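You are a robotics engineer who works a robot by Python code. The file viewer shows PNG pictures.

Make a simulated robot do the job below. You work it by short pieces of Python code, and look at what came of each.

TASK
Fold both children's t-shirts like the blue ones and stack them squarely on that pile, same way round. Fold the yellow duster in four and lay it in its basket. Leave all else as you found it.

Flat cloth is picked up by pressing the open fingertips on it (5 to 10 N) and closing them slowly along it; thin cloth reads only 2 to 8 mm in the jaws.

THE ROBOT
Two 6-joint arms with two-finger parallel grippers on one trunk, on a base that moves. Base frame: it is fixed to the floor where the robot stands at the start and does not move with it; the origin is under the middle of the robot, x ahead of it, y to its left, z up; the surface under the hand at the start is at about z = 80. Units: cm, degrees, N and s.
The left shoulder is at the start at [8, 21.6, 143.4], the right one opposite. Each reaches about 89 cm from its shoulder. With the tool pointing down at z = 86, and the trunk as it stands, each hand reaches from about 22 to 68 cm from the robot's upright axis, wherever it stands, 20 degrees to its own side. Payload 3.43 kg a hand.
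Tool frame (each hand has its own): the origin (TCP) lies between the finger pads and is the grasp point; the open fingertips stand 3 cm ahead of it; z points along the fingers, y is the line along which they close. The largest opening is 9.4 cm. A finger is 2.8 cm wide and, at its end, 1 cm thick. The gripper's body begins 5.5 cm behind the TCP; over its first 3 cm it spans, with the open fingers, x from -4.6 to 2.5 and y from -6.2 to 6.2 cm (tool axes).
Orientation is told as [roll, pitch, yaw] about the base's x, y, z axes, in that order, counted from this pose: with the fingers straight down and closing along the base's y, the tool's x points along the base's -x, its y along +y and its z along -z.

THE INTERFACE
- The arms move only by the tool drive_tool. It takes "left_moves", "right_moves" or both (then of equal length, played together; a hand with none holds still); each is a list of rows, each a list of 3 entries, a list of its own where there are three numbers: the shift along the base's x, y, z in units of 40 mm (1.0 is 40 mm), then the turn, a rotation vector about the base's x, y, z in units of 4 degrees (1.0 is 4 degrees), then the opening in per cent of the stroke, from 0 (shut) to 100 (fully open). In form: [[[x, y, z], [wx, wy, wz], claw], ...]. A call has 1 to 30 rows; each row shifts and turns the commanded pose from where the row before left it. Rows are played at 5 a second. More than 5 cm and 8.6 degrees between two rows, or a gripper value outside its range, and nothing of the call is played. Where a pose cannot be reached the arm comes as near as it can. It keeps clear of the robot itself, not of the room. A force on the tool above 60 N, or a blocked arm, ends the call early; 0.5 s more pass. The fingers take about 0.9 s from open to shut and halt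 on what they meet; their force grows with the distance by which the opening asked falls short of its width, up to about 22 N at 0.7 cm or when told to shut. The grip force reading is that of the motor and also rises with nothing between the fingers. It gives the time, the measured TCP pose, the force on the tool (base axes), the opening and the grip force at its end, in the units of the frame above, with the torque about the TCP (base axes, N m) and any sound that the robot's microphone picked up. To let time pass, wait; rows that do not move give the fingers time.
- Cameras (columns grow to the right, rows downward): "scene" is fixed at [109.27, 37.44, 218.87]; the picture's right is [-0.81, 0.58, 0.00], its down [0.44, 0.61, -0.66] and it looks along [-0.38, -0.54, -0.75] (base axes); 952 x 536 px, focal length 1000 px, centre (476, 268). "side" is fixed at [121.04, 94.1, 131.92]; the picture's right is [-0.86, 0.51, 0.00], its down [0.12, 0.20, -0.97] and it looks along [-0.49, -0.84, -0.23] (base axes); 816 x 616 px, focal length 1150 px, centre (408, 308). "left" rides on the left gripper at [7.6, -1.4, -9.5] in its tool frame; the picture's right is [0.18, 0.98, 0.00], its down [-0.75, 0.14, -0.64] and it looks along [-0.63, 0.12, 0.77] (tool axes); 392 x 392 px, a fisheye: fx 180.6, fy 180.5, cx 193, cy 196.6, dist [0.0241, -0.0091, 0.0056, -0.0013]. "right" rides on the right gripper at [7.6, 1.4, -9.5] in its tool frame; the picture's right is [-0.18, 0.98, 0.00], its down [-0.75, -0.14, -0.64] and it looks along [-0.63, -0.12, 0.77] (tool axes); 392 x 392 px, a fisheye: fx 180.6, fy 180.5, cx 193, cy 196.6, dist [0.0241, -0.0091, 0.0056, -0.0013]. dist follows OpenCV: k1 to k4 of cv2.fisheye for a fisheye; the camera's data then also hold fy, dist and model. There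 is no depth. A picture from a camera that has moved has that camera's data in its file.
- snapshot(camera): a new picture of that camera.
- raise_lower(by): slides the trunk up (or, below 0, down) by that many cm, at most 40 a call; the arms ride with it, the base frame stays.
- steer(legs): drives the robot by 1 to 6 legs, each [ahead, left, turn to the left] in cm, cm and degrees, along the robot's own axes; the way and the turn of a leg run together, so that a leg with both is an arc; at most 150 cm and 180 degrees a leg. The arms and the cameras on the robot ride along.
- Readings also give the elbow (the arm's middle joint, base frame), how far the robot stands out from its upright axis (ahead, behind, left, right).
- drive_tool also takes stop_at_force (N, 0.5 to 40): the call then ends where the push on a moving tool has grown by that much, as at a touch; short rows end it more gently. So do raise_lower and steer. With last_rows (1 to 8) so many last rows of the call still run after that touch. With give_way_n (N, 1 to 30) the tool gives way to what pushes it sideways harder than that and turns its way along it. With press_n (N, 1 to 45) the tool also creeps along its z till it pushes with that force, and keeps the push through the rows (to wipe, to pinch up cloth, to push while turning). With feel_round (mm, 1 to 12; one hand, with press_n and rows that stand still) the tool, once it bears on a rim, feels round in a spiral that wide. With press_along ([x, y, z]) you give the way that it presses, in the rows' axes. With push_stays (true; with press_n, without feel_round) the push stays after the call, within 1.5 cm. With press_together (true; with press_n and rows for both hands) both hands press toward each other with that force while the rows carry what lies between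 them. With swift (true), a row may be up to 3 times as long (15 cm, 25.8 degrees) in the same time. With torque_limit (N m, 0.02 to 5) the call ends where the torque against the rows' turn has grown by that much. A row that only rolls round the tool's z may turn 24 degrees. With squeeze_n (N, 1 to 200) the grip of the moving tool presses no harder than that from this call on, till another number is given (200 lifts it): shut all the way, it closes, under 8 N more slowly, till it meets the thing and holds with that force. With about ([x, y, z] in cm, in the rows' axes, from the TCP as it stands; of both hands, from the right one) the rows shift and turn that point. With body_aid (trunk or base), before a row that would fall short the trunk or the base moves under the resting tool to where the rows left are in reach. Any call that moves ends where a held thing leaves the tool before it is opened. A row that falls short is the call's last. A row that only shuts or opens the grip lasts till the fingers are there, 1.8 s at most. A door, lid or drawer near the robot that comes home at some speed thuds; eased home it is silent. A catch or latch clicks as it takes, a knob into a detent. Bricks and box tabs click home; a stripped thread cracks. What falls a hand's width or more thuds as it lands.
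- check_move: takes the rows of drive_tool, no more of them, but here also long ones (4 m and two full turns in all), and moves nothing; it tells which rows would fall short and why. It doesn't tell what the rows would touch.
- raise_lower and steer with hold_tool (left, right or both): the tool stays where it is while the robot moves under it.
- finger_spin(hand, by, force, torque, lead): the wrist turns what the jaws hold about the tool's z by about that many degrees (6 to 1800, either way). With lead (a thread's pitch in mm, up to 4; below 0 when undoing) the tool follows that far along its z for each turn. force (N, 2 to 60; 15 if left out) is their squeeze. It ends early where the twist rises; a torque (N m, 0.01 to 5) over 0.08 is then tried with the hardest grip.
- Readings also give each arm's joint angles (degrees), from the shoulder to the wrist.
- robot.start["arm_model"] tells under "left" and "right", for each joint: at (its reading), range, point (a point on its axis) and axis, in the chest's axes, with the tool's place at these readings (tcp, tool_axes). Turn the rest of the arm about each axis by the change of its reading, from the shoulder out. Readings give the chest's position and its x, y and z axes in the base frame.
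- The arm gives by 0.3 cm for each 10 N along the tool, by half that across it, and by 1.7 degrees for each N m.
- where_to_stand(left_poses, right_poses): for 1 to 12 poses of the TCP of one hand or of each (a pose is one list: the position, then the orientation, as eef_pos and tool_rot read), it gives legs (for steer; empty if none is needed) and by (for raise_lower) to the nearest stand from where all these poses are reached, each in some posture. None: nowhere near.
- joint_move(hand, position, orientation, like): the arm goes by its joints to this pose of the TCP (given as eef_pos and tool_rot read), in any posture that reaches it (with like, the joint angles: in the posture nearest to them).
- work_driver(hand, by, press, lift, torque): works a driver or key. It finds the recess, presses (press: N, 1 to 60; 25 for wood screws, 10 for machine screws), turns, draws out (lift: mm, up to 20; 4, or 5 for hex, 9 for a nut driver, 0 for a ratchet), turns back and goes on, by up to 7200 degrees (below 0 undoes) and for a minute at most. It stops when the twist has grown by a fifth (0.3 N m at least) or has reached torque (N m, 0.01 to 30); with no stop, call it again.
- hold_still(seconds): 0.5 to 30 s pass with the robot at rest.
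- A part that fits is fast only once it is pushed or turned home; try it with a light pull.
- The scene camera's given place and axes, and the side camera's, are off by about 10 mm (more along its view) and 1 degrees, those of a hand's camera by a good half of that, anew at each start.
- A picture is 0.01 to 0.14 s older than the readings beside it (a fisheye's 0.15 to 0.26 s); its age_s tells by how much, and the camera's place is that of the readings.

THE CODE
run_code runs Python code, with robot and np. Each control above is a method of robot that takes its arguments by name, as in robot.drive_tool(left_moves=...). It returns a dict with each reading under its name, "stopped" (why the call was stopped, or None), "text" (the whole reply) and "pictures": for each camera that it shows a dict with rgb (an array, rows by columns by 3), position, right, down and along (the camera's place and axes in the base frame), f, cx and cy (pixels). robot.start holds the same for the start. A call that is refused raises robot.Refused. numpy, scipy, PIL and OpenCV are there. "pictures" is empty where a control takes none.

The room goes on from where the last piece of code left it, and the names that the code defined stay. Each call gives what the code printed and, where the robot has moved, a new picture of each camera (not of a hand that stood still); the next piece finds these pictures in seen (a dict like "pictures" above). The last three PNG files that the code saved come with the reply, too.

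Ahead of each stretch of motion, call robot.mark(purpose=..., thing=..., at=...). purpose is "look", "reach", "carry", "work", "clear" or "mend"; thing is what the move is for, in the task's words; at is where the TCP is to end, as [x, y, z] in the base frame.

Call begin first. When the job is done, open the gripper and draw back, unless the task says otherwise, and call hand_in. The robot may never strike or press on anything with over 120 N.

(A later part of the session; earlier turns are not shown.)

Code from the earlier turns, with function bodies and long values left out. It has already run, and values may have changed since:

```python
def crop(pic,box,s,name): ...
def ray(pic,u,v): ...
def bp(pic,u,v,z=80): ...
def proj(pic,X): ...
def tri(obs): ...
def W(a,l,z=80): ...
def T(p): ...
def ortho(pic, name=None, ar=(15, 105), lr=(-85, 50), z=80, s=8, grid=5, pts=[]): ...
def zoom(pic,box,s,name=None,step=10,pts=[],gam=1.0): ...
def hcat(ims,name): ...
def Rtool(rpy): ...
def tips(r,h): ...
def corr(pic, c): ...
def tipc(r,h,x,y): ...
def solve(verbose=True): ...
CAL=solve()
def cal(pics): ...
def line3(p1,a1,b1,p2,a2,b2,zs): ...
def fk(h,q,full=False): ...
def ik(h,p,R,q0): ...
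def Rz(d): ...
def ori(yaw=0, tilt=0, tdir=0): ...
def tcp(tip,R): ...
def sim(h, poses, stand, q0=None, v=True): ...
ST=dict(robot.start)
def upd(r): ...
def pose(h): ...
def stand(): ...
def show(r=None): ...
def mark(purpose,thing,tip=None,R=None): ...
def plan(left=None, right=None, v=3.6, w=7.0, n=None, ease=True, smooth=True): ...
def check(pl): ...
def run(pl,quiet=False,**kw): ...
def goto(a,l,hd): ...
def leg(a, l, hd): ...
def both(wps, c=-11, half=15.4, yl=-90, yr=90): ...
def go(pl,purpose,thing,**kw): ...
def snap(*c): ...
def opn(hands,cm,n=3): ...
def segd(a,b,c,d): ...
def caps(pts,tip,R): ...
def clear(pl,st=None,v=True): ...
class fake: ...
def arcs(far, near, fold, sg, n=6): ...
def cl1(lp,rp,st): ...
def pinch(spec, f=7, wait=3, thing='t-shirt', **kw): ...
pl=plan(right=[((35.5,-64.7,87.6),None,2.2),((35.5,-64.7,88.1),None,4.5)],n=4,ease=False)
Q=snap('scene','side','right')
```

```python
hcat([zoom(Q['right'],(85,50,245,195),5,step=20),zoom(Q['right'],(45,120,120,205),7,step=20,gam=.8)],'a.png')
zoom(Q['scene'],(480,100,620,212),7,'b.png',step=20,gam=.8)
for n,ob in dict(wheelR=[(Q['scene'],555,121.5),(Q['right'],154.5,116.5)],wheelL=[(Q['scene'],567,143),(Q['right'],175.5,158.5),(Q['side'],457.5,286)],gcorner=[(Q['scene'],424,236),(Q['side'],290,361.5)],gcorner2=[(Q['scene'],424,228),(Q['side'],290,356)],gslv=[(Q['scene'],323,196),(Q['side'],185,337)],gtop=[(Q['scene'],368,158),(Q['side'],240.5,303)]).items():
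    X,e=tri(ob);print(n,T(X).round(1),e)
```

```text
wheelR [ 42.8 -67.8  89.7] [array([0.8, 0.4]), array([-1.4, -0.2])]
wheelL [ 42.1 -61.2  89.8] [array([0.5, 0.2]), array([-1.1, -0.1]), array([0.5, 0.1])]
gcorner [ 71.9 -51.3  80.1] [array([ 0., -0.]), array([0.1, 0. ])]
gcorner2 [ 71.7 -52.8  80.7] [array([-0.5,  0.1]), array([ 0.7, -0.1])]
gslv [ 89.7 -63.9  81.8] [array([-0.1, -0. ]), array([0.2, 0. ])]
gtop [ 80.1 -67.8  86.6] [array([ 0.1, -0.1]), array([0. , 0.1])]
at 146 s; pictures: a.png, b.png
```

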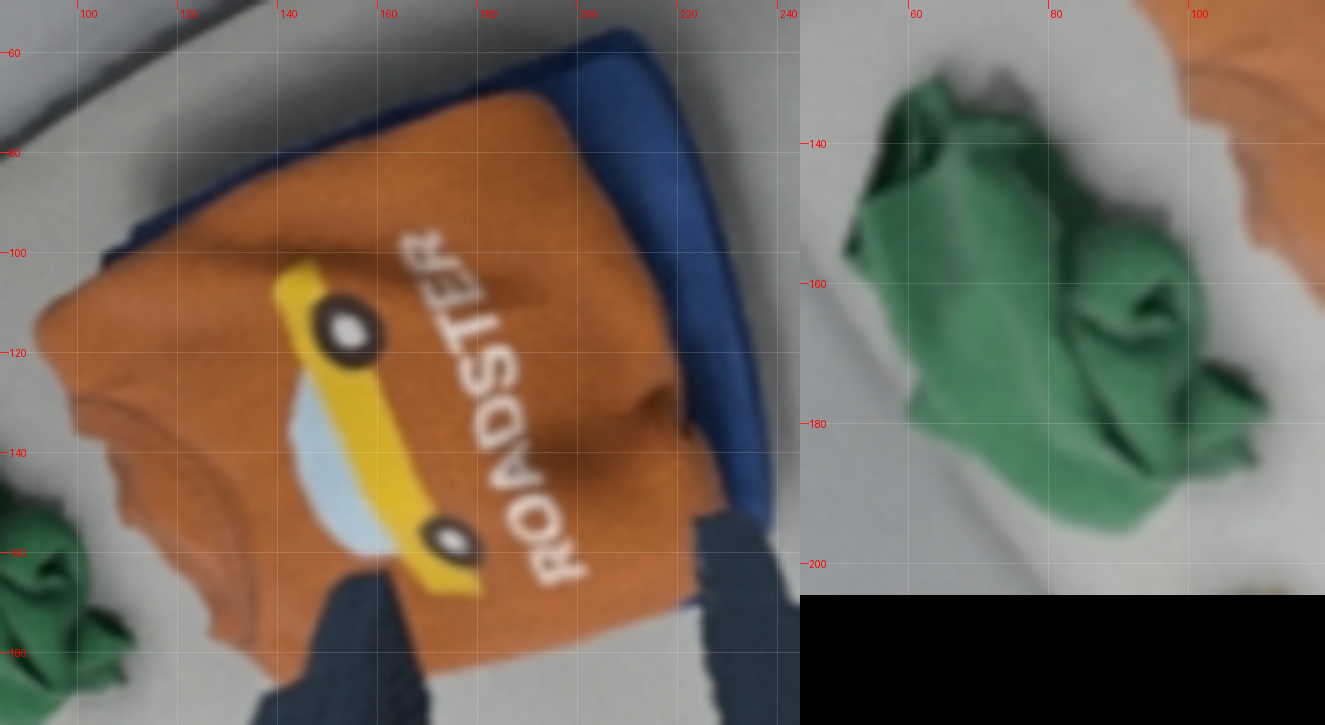

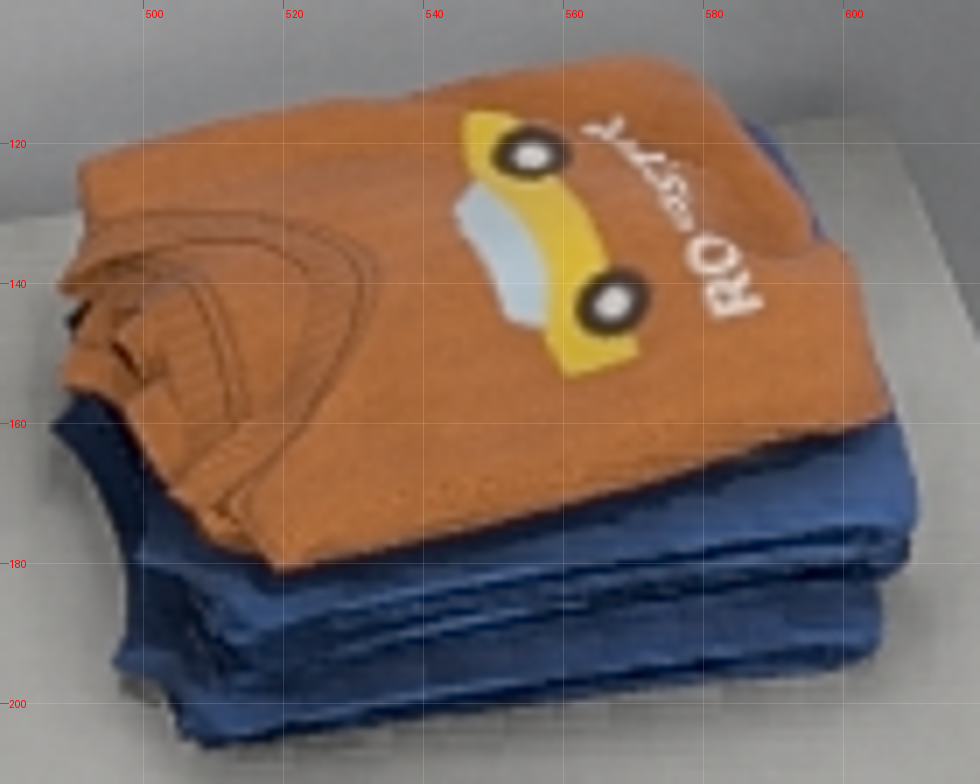

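```python
go(plan(right=[((42,-64.5,95),ori(90,6),8),((45,-64.4,91),ori(90,0),8.5)],v=2.5),'work','orange t-shirt',quiet=True)
r=go(plan(right=[((45,-64.4,86.6),None)],v=.7,ease=False),'work','orange t-shirt',stop_at_force=6)
Q=snap('scene','side','right');zoom(Q['scene'],(470,90,630,212),6,'b.png',step=20,gam=.8)
```

```text
STOPPED: stopped in row 7 (right hand): the force on the tool changed by as much as was asked; the commanded pose now lies on the row's line, as far along as the tool got
left tip [ 58.   9. 100.] z [ 0.08  0.   -1.  ] x [-0.34  0.94 -0.03] open 2.94 gf 0.0 F [1.0, 0.0, 0.0] q [   9.   12.  107.    1. -114.  -79.]
right tip [ 45.1 -64.5  87.8] z [ 0. -0. -1.] x [-0. -1.  0.] open 8.49 gf 0.2 F [-0.3, 1.6, 4.9] q [  39.    3.   96.   -0.  -99. -129.]
stand [ 8.100e+00 -1.910e+01 -1.000e-01  1.461e+02] t 149.9
at 150 s; pictures: scene, right, side, b.png
```

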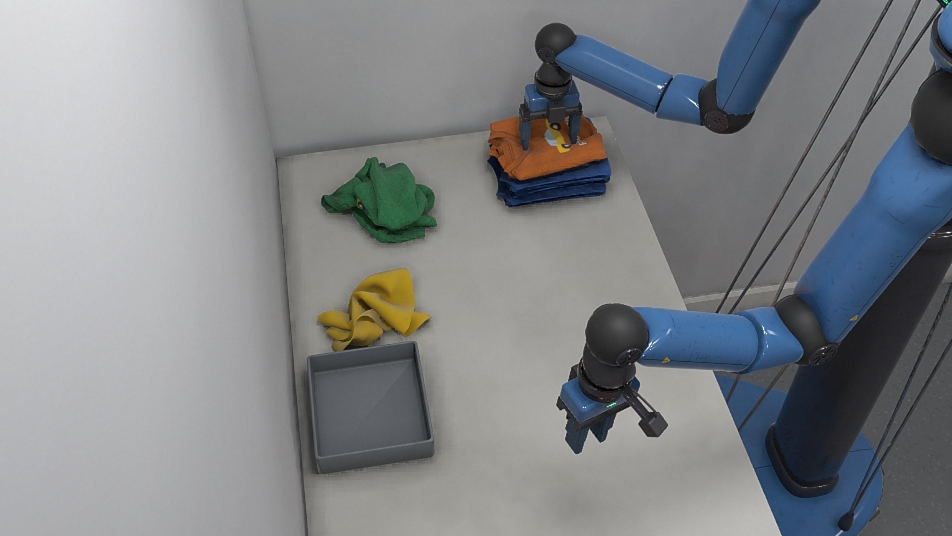

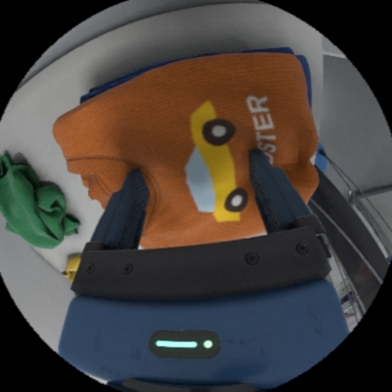

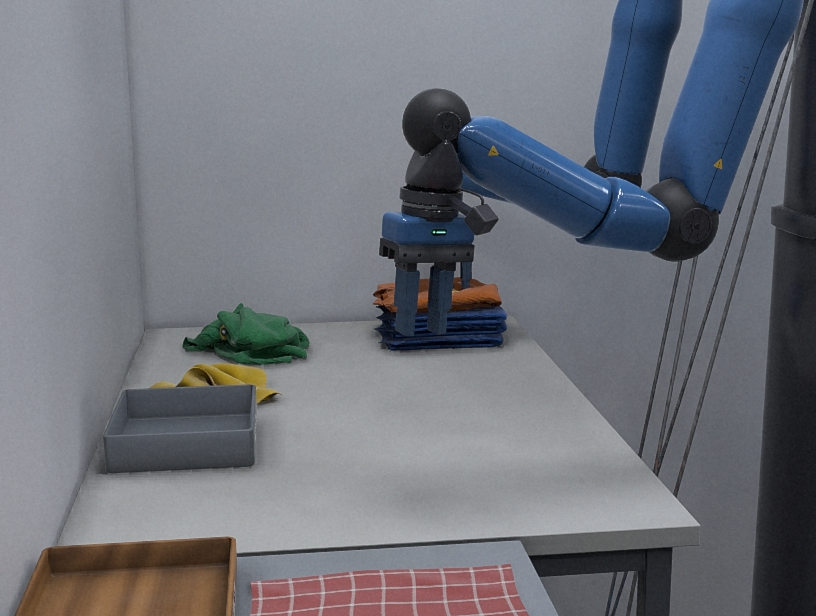

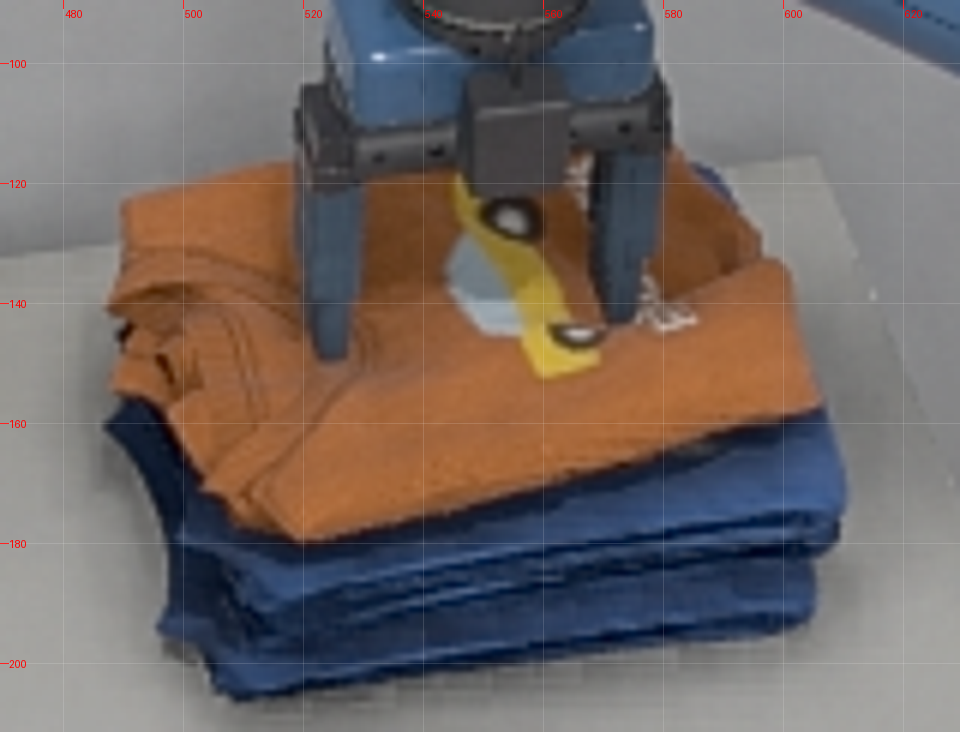

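```python
go(plan(right=[((47,-63.5,93.5),ori(90,2),7),((62,-56,94),ori(90,3),4.5),((73,-51.6,90.5),ori(90,3),4)],v=3.2),'reach','green t-shirt')
Q=snap('scene','side','right');zoom(Q['right'],(70,20,260,220),5,'b.png',step=20,gam=.75);zoom(Q['scene'],(470,90,630,212),6,'a.png',step=20,gam=.8)
```

```text
left tip [ 58.   9. 100.] z [ 0.08  0.   -1.  ] x [-0.34  0.94 -0.02] open 2.94 gf 0.0 F [0.7, -0.2, -0.4] q [   9.   12.  107.    1. -114.  -79.]
right tip [ 72.9 -51.5  90.4] z [ 0.05 -0.   -1.  ] x [ 0. -1.  0.] open 3.94 gf 0.0 F [-1.5, 0.7, 1.1] q [  11.   38.   47.    0.  -83. -101.]
stand [ 8.000e+00 -1.910e+01 -1.000e-01  1.461e+02] t 153.4
at 153 s; pictures: scene, right, side, b.png, a.png
```

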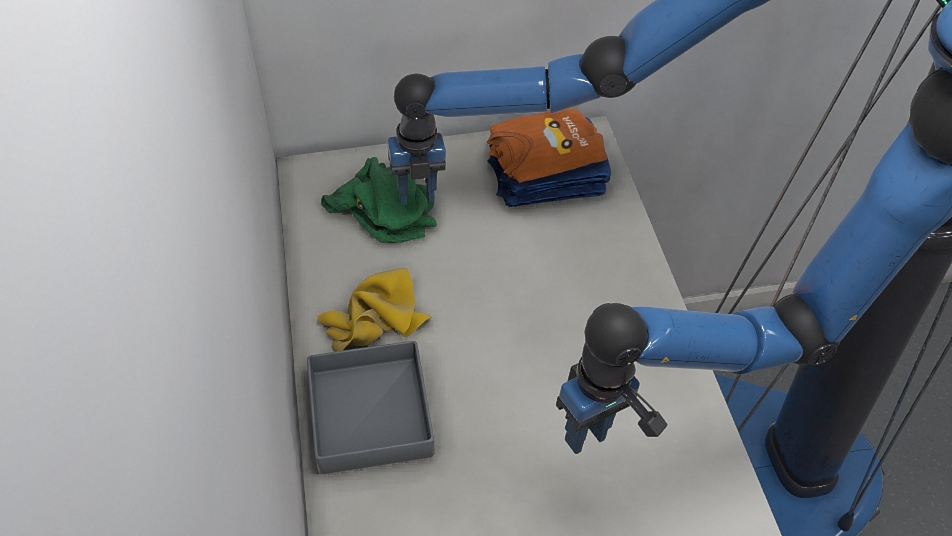

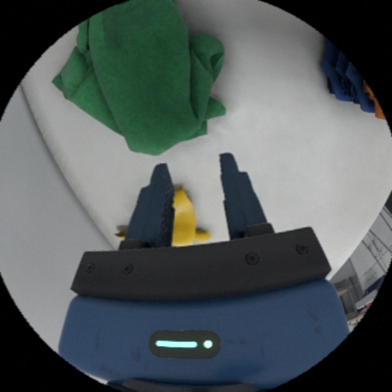

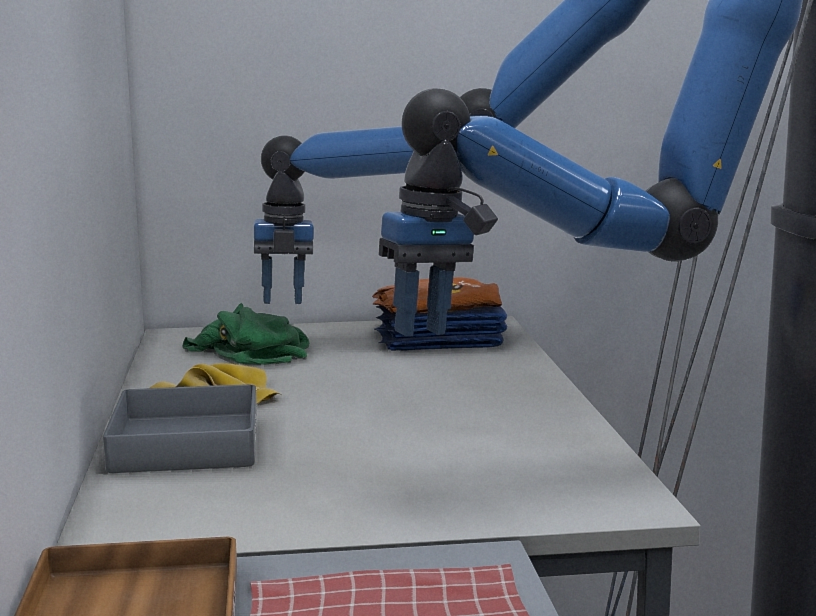

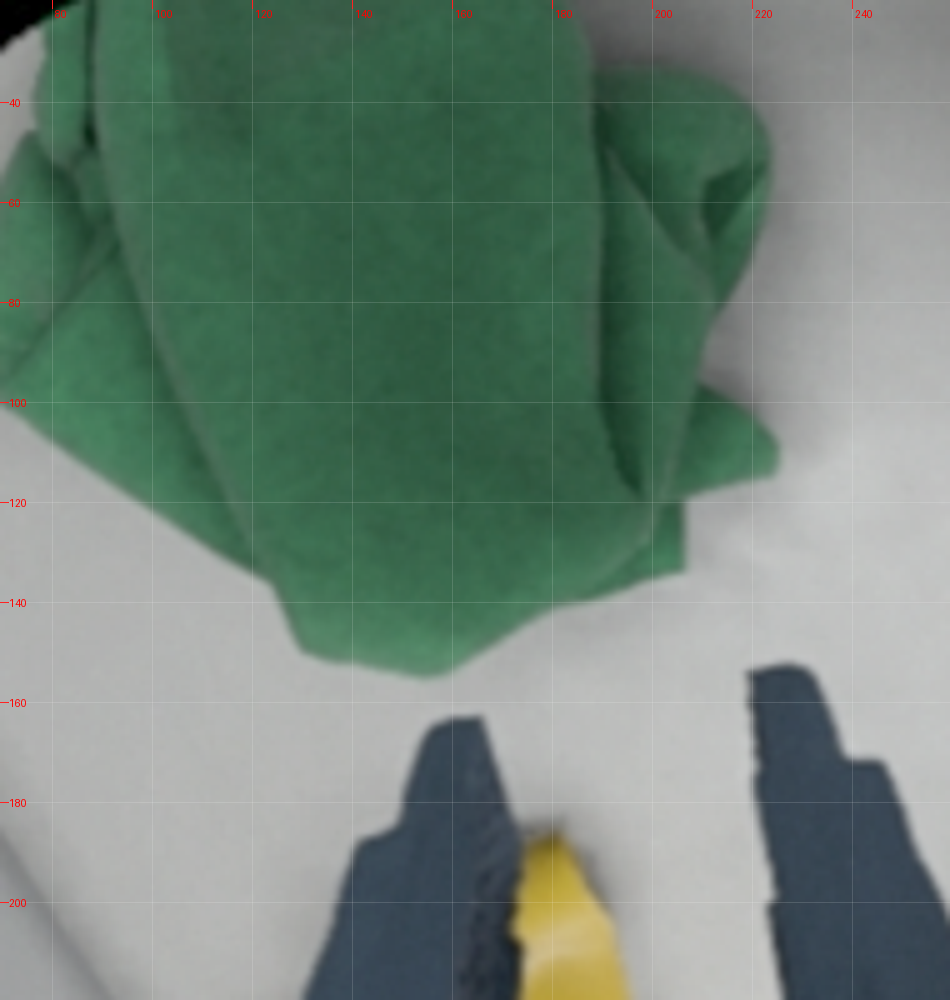

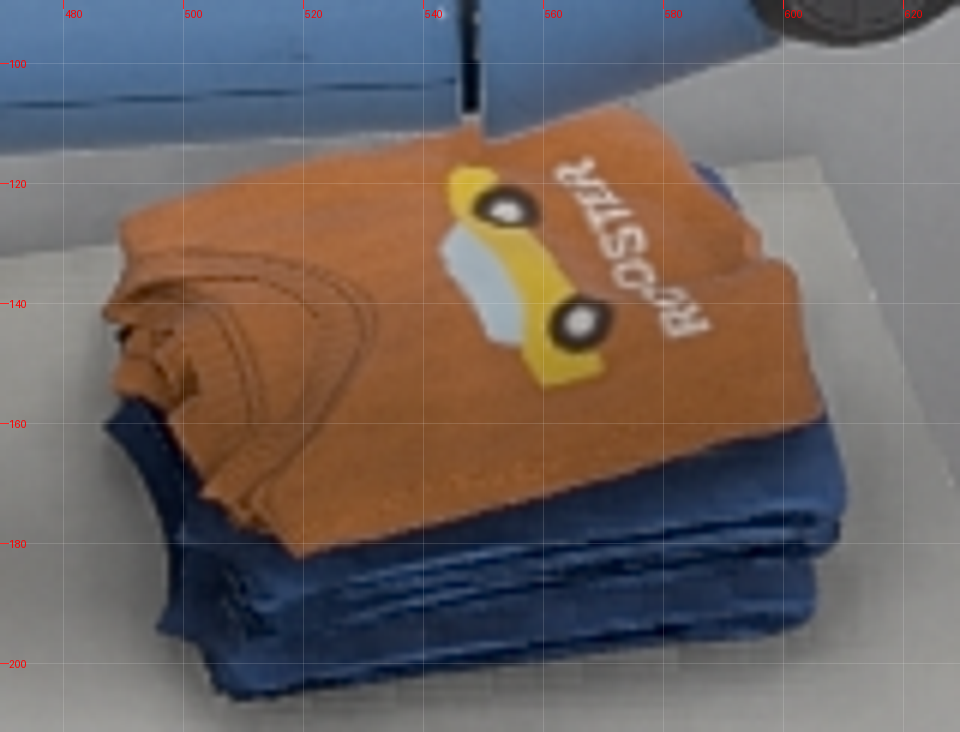

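```python
def avg(c,n=6):
    ps=[robot.snapshot(camera=c)['pictures'][c] for _ in range(n)]
    q=dict(ps[-1]);q['rgb']=np.mean([p['rgb'].astype(float) for p in ps],0).round().astype(np.uint8);return corr(q,CAL[c])
def enh(pic,lo=40,hi=130,ch=1):
    q=dict(pic);g=np.clip((pic['rgb'][...,ch].astype(float)-lo)/(hi-lo),0,1)*255;q['rgb']=np.repeat(g[...,None],3,2).astype(np.uint8);return q
t0=robot.snapshot(camera='scene')['text'];print(t0[:200])
G={c:avg(c) for c in('scene','side','right')}
zoom(enh(G['scene']),(315,150,445,250),9,'a.png',step=0);zoom(enh(G['side']),(175,295,315,370),9,'b.png',step=0);zoom(enh(G['right'],40,110),(45,0,235,160),6,'c.png',step=0)
```

```text
taken
at 153 s; pictures: a.png, b.png, c.png
```

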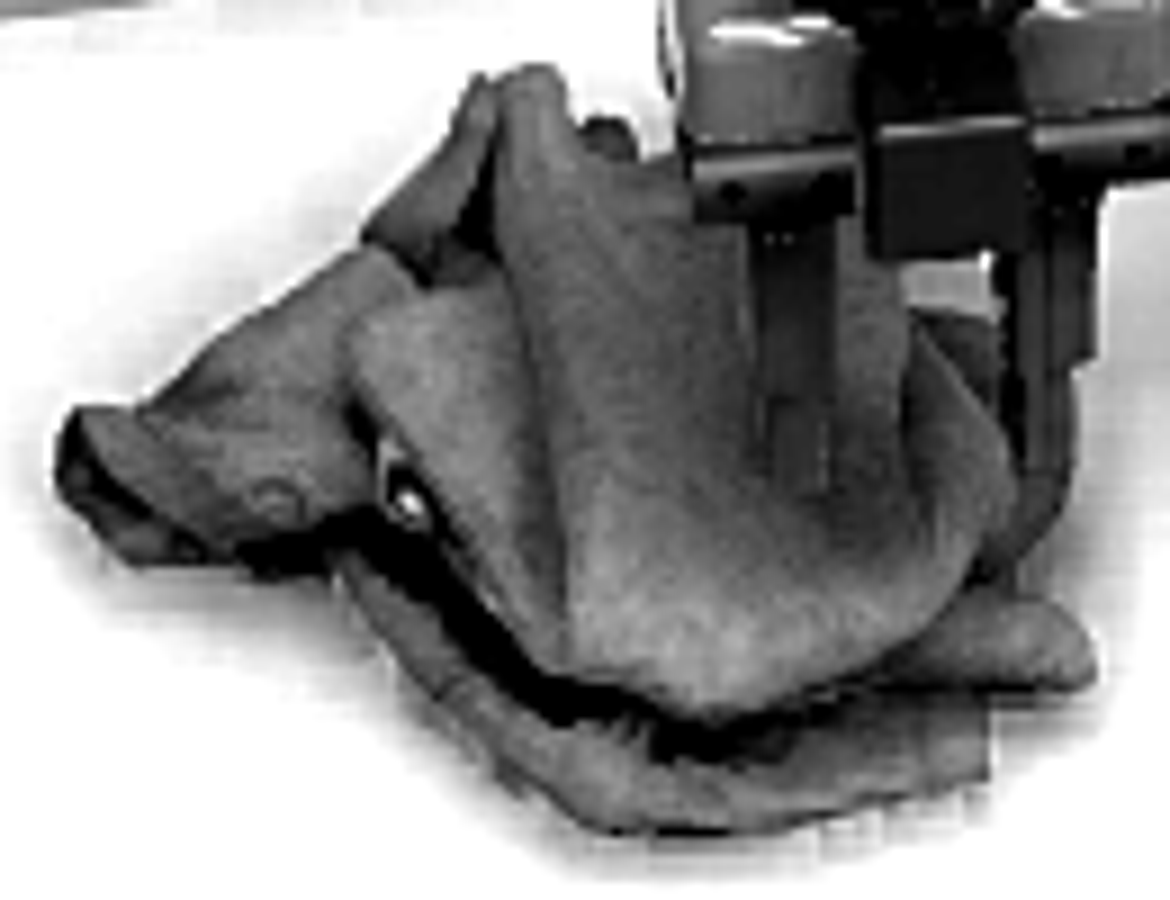

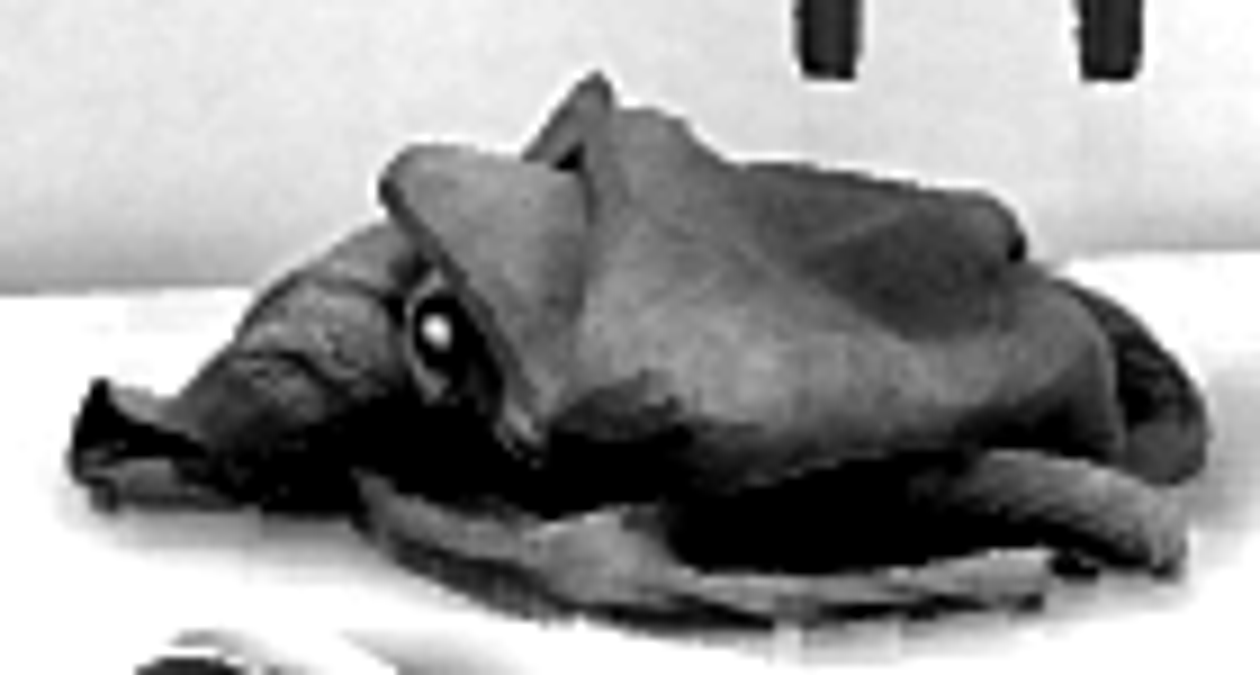

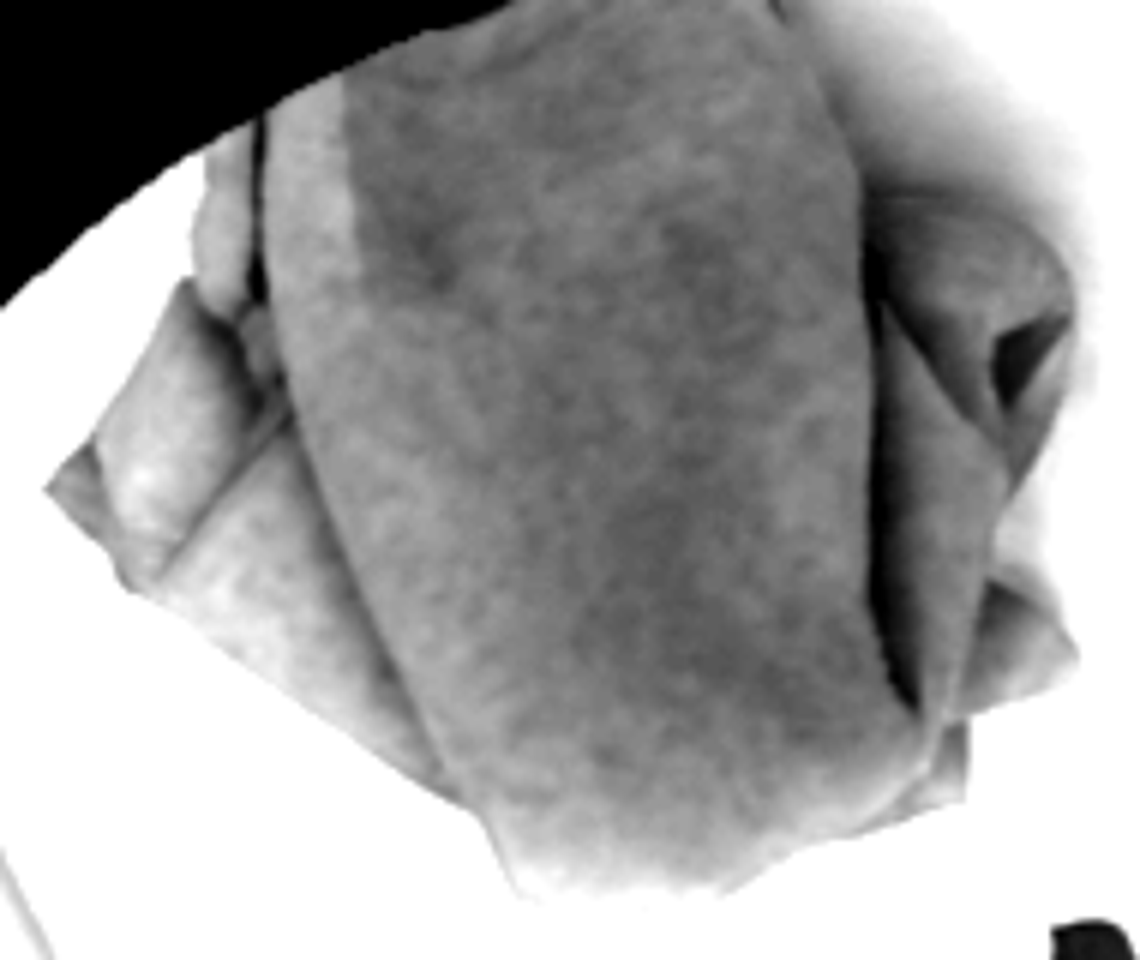

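```python
mark('reach','green t-shirt',(73,-51.5,82))
show(upd(robot.raise_lower(by=-8.3)))
pinch({'right':((0,-.1,-1.4),(1.2,0,0))},thing='green t-shirt');
```

```text
left tip [58.1  9.  91.7] z [ 0.08  0.   -1.  ] x [-0.34  0.94 -0.03] open 2.94 gf 0.0 F [1.0, -0.7, -0.2] q [   9.   12.  107.    1. -114.  -79.]
right tip [ 72.9 -51.6  82.1] z [ 0.05 -0.   -1.  ] x [ 0. -1.  0.] open 3.94 gf 0.0 F [0.4, 0.9, 1.9] q [  11.   38.   47.    0.  -83. -101.]
stand [ 8.000e+00 -1.910e+01 -1.000e-01  1.378e+02] t 155.0
left tip [58.   9.  91.7] z [ 0.08  0.   -1.  ] x [-0.34  0.94 -0.03] open 2.94 gf 0.1 F [1.8, -0.1, -0.2] q [   9.   12.  107.    1. -114.  -79.]
right tip [ 74.2 -51.6  80.6] z [ 0.05 -0.   -1.  ] x [ 0. -1.  0.] open 0.47 gf 4.7 F [-1.8, 0.9, 7.2] q [  11.   44.   34.    0.  -75. -101.]
stand [ 7.900e+00 -1.910e+01 -1.000e-01  1.378e+02] t 163.0
at 163 s; pictures: scene, right, left, side
```

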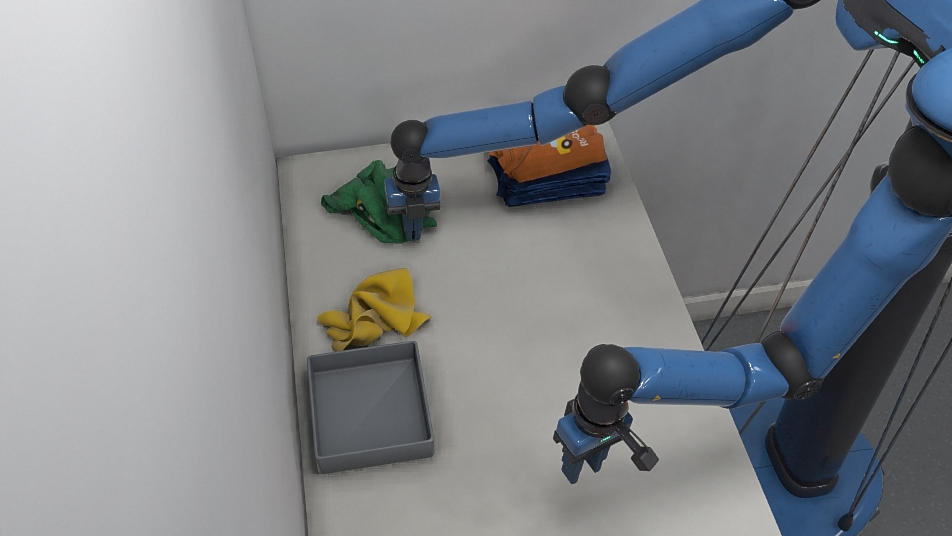

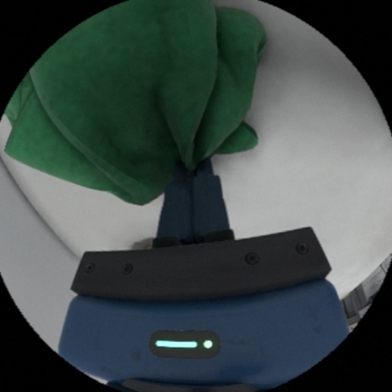

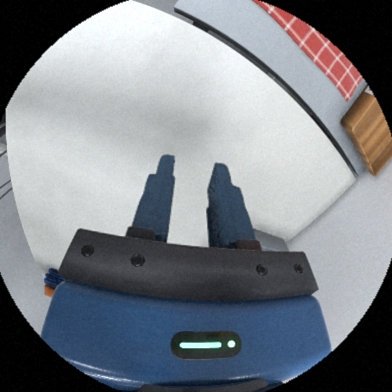

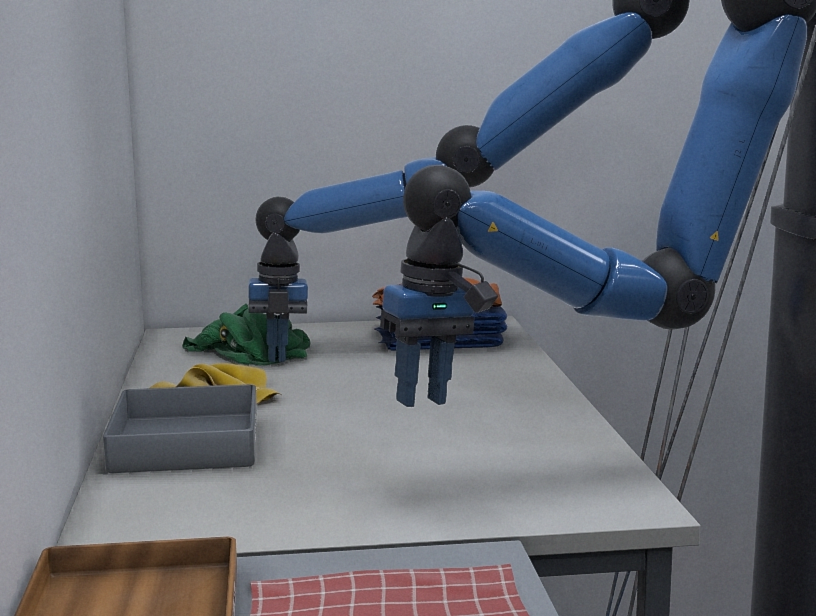

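```python
mark('carry','green t-shirt',(62,-30,138))
show(upd(robot.raise_lower(by=12.6)))
pl=plan(right=[((73,-50,108),ori(90,15)),((70,-44,124),ori(90,42)),((65,-35,135),ori(90,60)),((62,-30,138),ori(90,66))],v=3.4);clear(pl)
go(pl,'carry','green t-shirt')
```

```text
left tip [ 58.1   9.  104.2] z [ 0.08  0.   -1.  ] x [-0.34  0.94 -0.02] open 2.94 gf 0.1 F [-0.5, -0.1, -0.3] q [   9.   12.  107.    1. -114.  -79.]
right tip [ 74.2 -51.6  93. ] z [ 0.05  0.   -1.  ] x [ 0. -1.  0.] open 0.4 gf 3.3 F [-0.5, -0.2, -0.2] q [  11.   44.   34.    1.  -75. -101.]
stand [ 8.100e+00 -1.910e+01 -1.000e-01  1.503e+02] t 165.2
clear [33, 33, 33, 33, 33, 33, 33, 33, 33, 33, 33, 33, 33, 33, 33, 32, 31, 29, 29]
left err max 0.0 dq max [0. 0. 0. 0. 0. 0.] end q [   9.   12.  107.    1. -114.  -79.]
right err max 0.0 dq max [ 5.  4. 12.  5.  6.  2.] end q [ -24.   20.  147.  -22. -102.  -85.]
left tip [ 58.1   9.  104.3] z [ 0.08  0.   -1.  ] x [-0.34  0.94 -0.02] open 2.94 gf 0.1 F [0.0, -0.4, -0.5] q [   9.   12.  107.    1. -114.  -79.]
right tip [ 62. -30. 138.] z [ 0.91 -0.   -0.4 ] x [-0. -1.  0.] open 0.43 gf 2.8 F [-1.1, -0.6, 3.7] q [ -24.   20.  147.  -22. -102.  -85.]
stand [ 8.100e+00 -1.910e+01 -1.000e-01  1.503e+02] t 169.8
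at 170 s; pictures: scene, right, left, side
```

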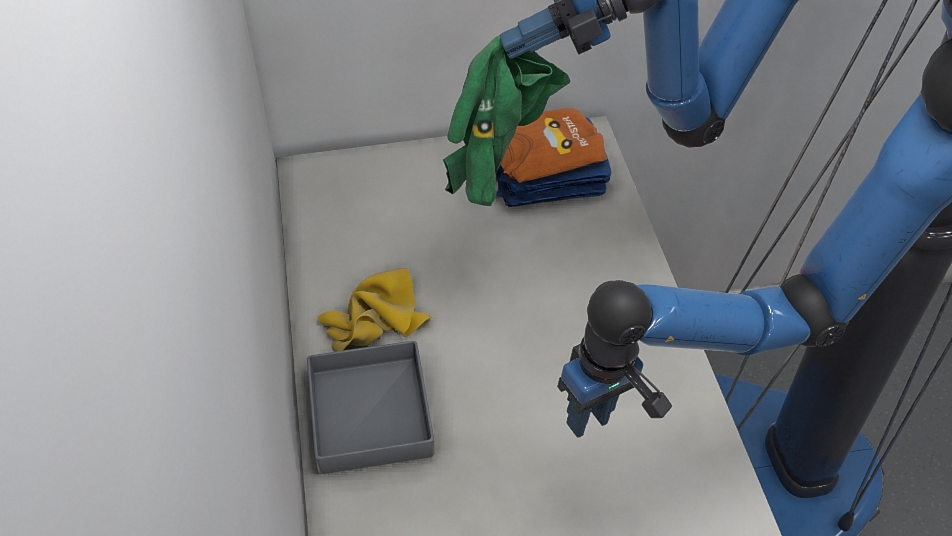

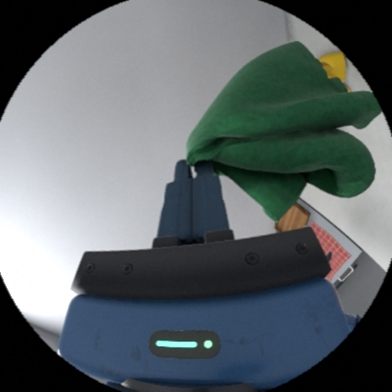

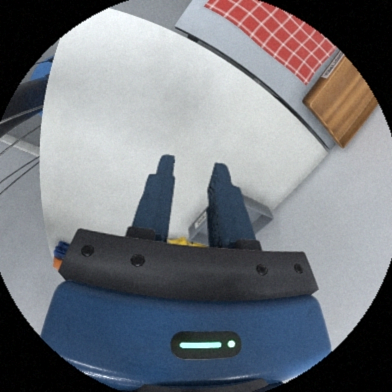

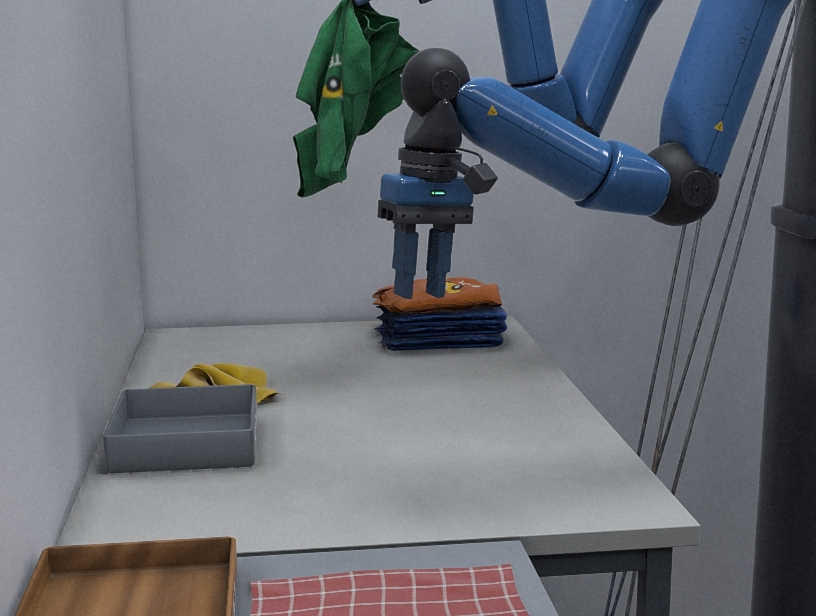

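```python
G={c:avg(c,4) for c in('scene','side','right')}
zoom(G['scene'],(430,20,590,215),6,'a.png',step=20,gam=.65);zoom(G['side'],(280,0,440,205),6,'b.png',step=20,gam=.65);zoom(G['right'],(175,30,392,235),5,'c.png',step=20,gam=.65)
```

```text
at 173 s; pictures: a.png, b.png, c.png
```

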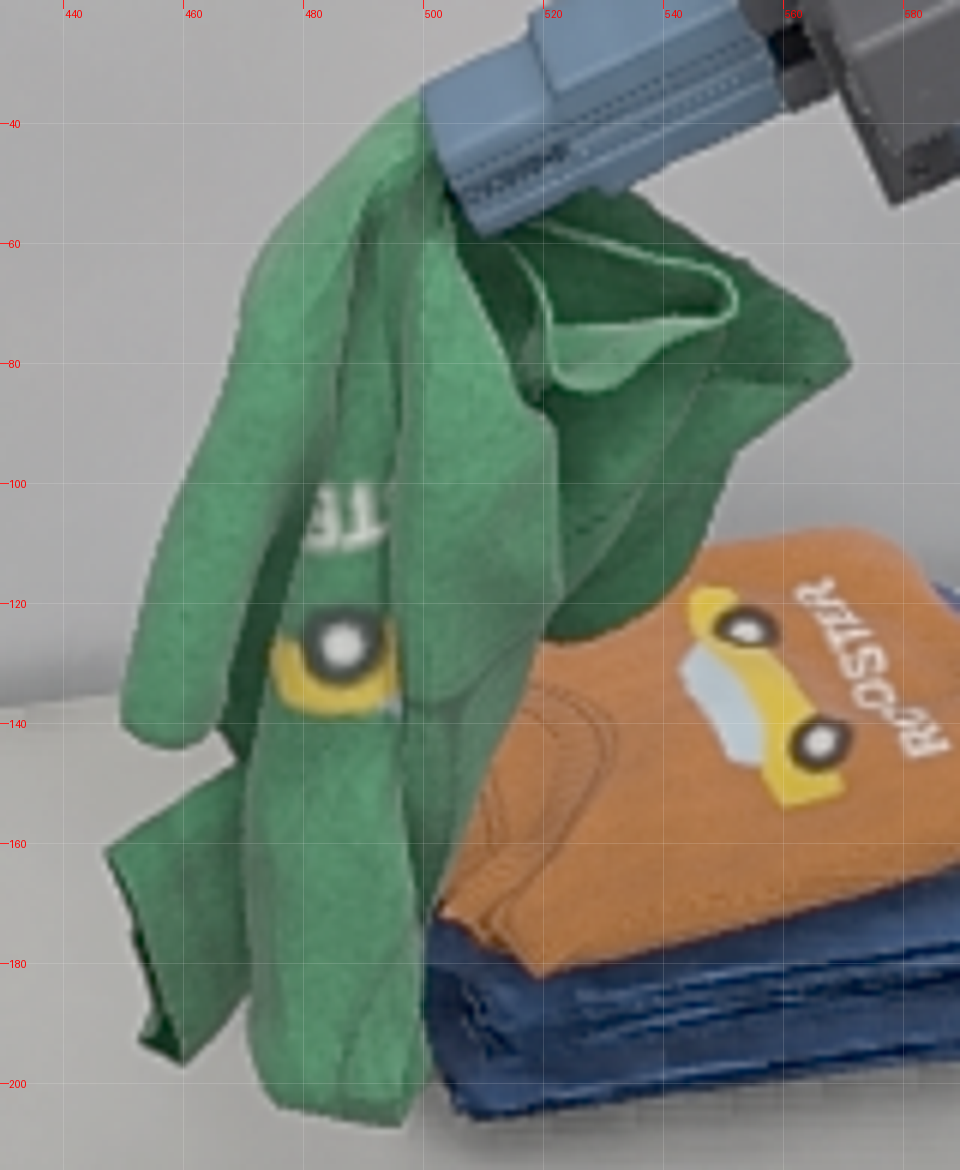

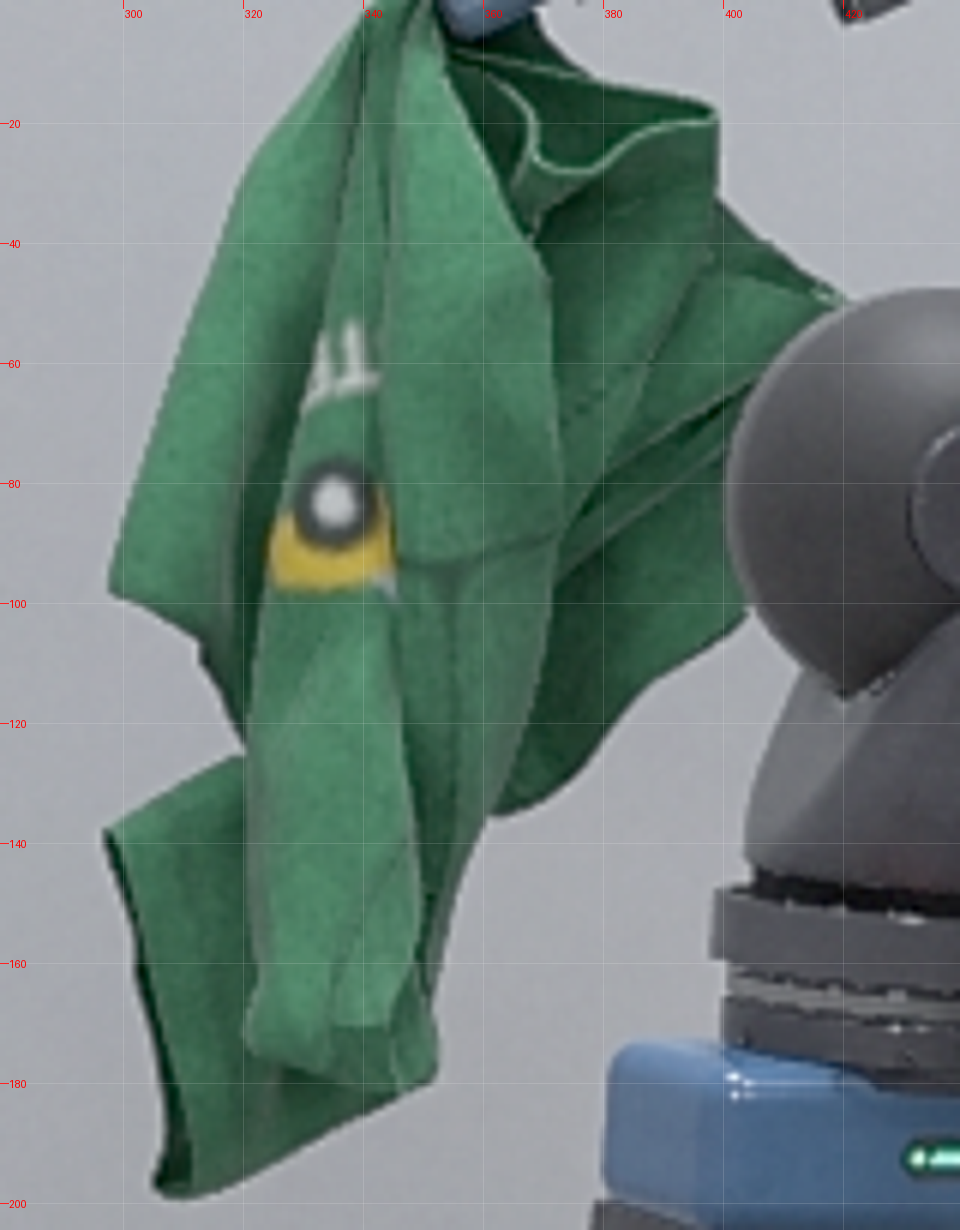

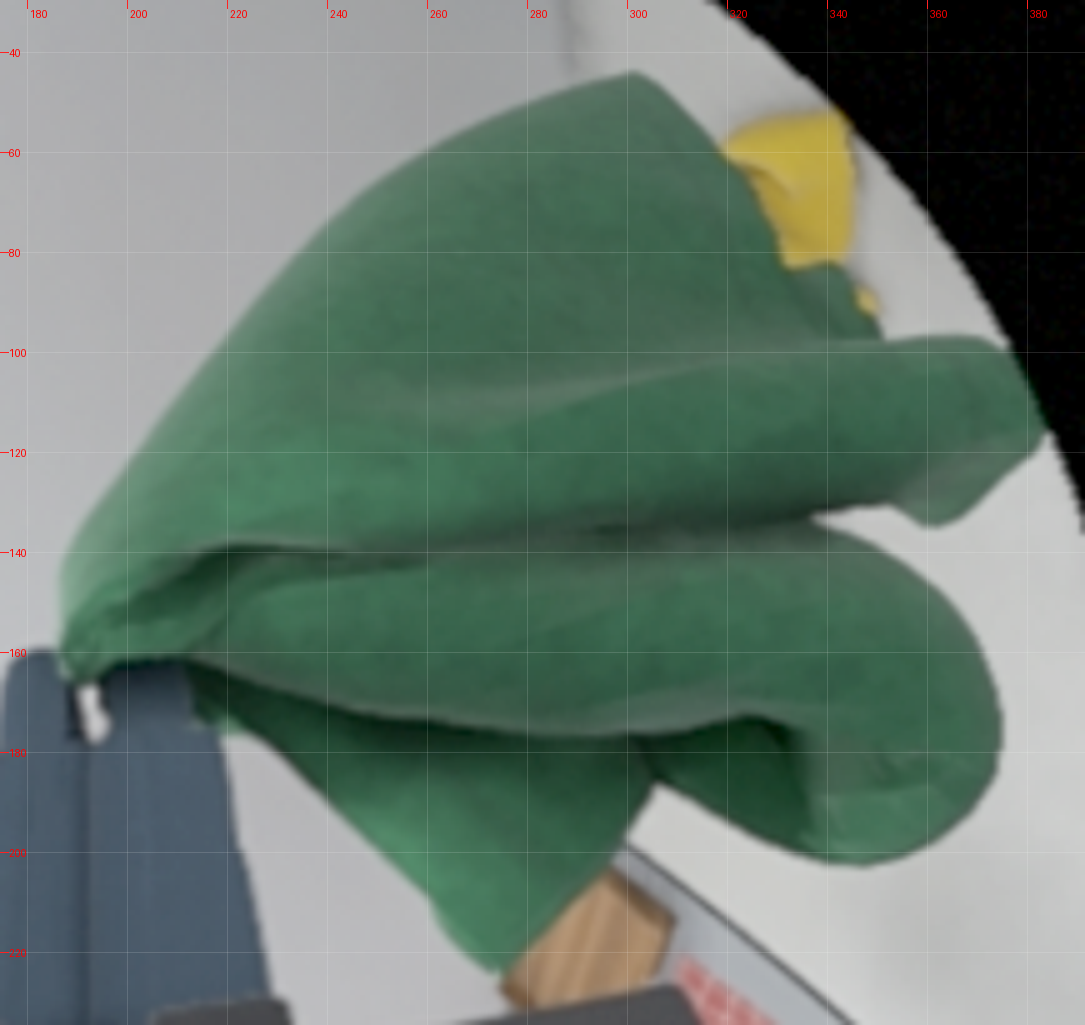

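```python
qs,qd,qr=G['scene'],G['side'],G['right']
for n,ob in dict(cuffTop=[(qs,459.5,196.5),(qd,311,198.5)],cuffTop2=[(qs,452.5,193),(qd,305,197)],cuffLow=[(qs,447,161),(qd,297,138)],pit=[(qs,469,147),(qd,320,125)],bot1=[(qs,475,203),(qd,322,174)],bot2=[(qs,497,206),(qd,345,171)],flap=[(qs,450,140),(qd,298,98)],flapb=[(qs,450,140),(qr,301,44)],hem=[(qs,552,69),(qd,399,19)],out=[(qs,571,80),(qd,421,50)],pitseam=[(qs,507,137),(qd,355,94)],back=[(qs,522,126),(qd,365,135)]).items():
    X,e=tri(ob);print(n,T(X).round(1),e)
```

```text
cuffTop [ 68.3 -30.7 110. ] [array([-0.5,  0.1]), array([ 0.7, -0. ])]
cuffTop2 [ 69.2 -31.6 110.1] [array([-0.1, -0. ]), array([0.3, 0. ])]
cuffLow [ 70.1 -29.7 118.6] [array([-0.1, -0. ]), array([0.2, 0.1])]
pit [ 66.8 -30.2 120.4] [array([-0.4,  0. ]), array([ 0.5, -0. ])]
bot1 [ 66.9 -24.8 114.1] [array([-0.4,  0.1]), array([ 0.6, -0. ])]
bot2 [ 63.9 -23.1 114.6] [array([-0.1, -0. ]), array([0.2, 0.1])]
flap [ 69.9 -27.9 124.3] [array([-0.1, -0. ]), array([0.2, 0.1])]
flapb [ 68.7 -40.3 114.1] [array([-4.3, -3.9]), array([4.9, 3.3])]
hem [ 55.8 -27.7 134.7] [array([-0.6,  0.1]), array([ 0.7, -0. ])]
out [ 52.3 -30.  130.5] [array([-1.3,  0.2]), array([ 1.4, -0.2])]
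pitseam [ 62.  -26.4 124.8] [array([-0.7,  0.1]), array([ 0.8, -0.1])]
back [ 58.9 -34.9 118.7] [array([-7.9,  1.8]), array([ 8.3, -1.7])]
at 173 s; pictures: none, as the robot has not moved
```

```python
def aim(az,tilt,roll=0):
    # fingers toward azimuth az, leaned by tilt from straight down; roll 0: camera below/behind, jaws close level
    return Rz(az)@ori(roll,tilt,0)
print(np.round(aim(-95,75,0),2))
for roll in(0,180):
    print(roll);sim('left',[((54,-8,106),aim(-95,75,roll)),((54,-19,105),aim(-95,75,roll)),((55,-8,138),aim(-70,75,roll))],stand(),ST['left_joint angles'])
sim('right',[((56,-27,136),aim(45,64,90)),((52,-24,132),aim(85,62,90))],stand(),ST['right_joint angles']);
pl=plan(left=[((56,2,106),aim(-80,40,0),5),((54,-8,106),aim(-95,72,0),7)],right=[((56,-27,136),aim(45,64,90)),((52,-24,132),aim(85,62,90))],v=3,w=6);clear(pl);check(pl)
```

```text
[[ 0.02  1.   -0.08]
 [ 0.26 -0.09 -0.96]
 [-0.97  0.   -0.26]]
0
left [ 54  -8 106] q [  17.   10.   81.   74. -111.  -95.] err 0.0 elb [ 26.   5. 115.] wr [ 56.  15. 112.]
left [ 54 -19 105] q [  2.   7.  83.  75. -96. -92.] err 0.0 elb [ 24.   3. 115.] wr [ 56.   4. 111.]
left [ 55  -8 138] q [  19.   19.  134.   83. -103.  -27.] err 0.0 elb [ 31.   8. 117.] wr [ 47.  13. 144.]
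180
left [ 54  -8 106] q [  17.   10.   81.   74. -111.   85.] err 0.0 elb [ 26.   5. 115.] wr [ 56.  15. 112.]
left [ 54 -19 105] q [  2.   7.  83.  75. -96.  88.] err 0.0 elb [ 24.   3. 115.] wr [ 56.   4. 111.]
left [ 55  -8 138] q [  19.   19.  134.   83. -103.  153.] err 0.0 elb [ 31.   8. 117.] wr [ 47.  13. 144.]
right [ 56 -27 136] q [   3.   17.  147.   45. -105. -102.] err 1.2 elb [ 30. -42. 117.] wr [ 42. -42. 146.]
right [ 52 -24 132] q [   7.   19.  131.   77. -115. -123.] err 0.0 elb [ 31. -42. 117.] wr [ 50. -45. 143.]
clear [29, 29, 30, 31, 33, 33, 33, 33, 33, 33, 33, 33, 33, 32, 31, 29, 28]
left err max 0.4 dq max [2. 0. 3. 6. 1. 2.] end q [  17.   10.   84.   72. -111.  -94.]
right err max 3.0 dq max [ 4.  1.  3. 10.  2.  3.] end q [   7.   19.  131.   77. -115. -123.]
16 rows: right hand would fall short: row 1, 2, 3, 4, 5, 6, 7, 8, 9, 10, 11, 12 (row 1: joint 3 at its end (1 is at the shoulder); short by 0.5 cm and 3.0 degrees; another posture of the arm reaches the last pose; with body_aid the robot looks for a place from which the rows are in reach)
at 173 s; pictures: scene, side
```

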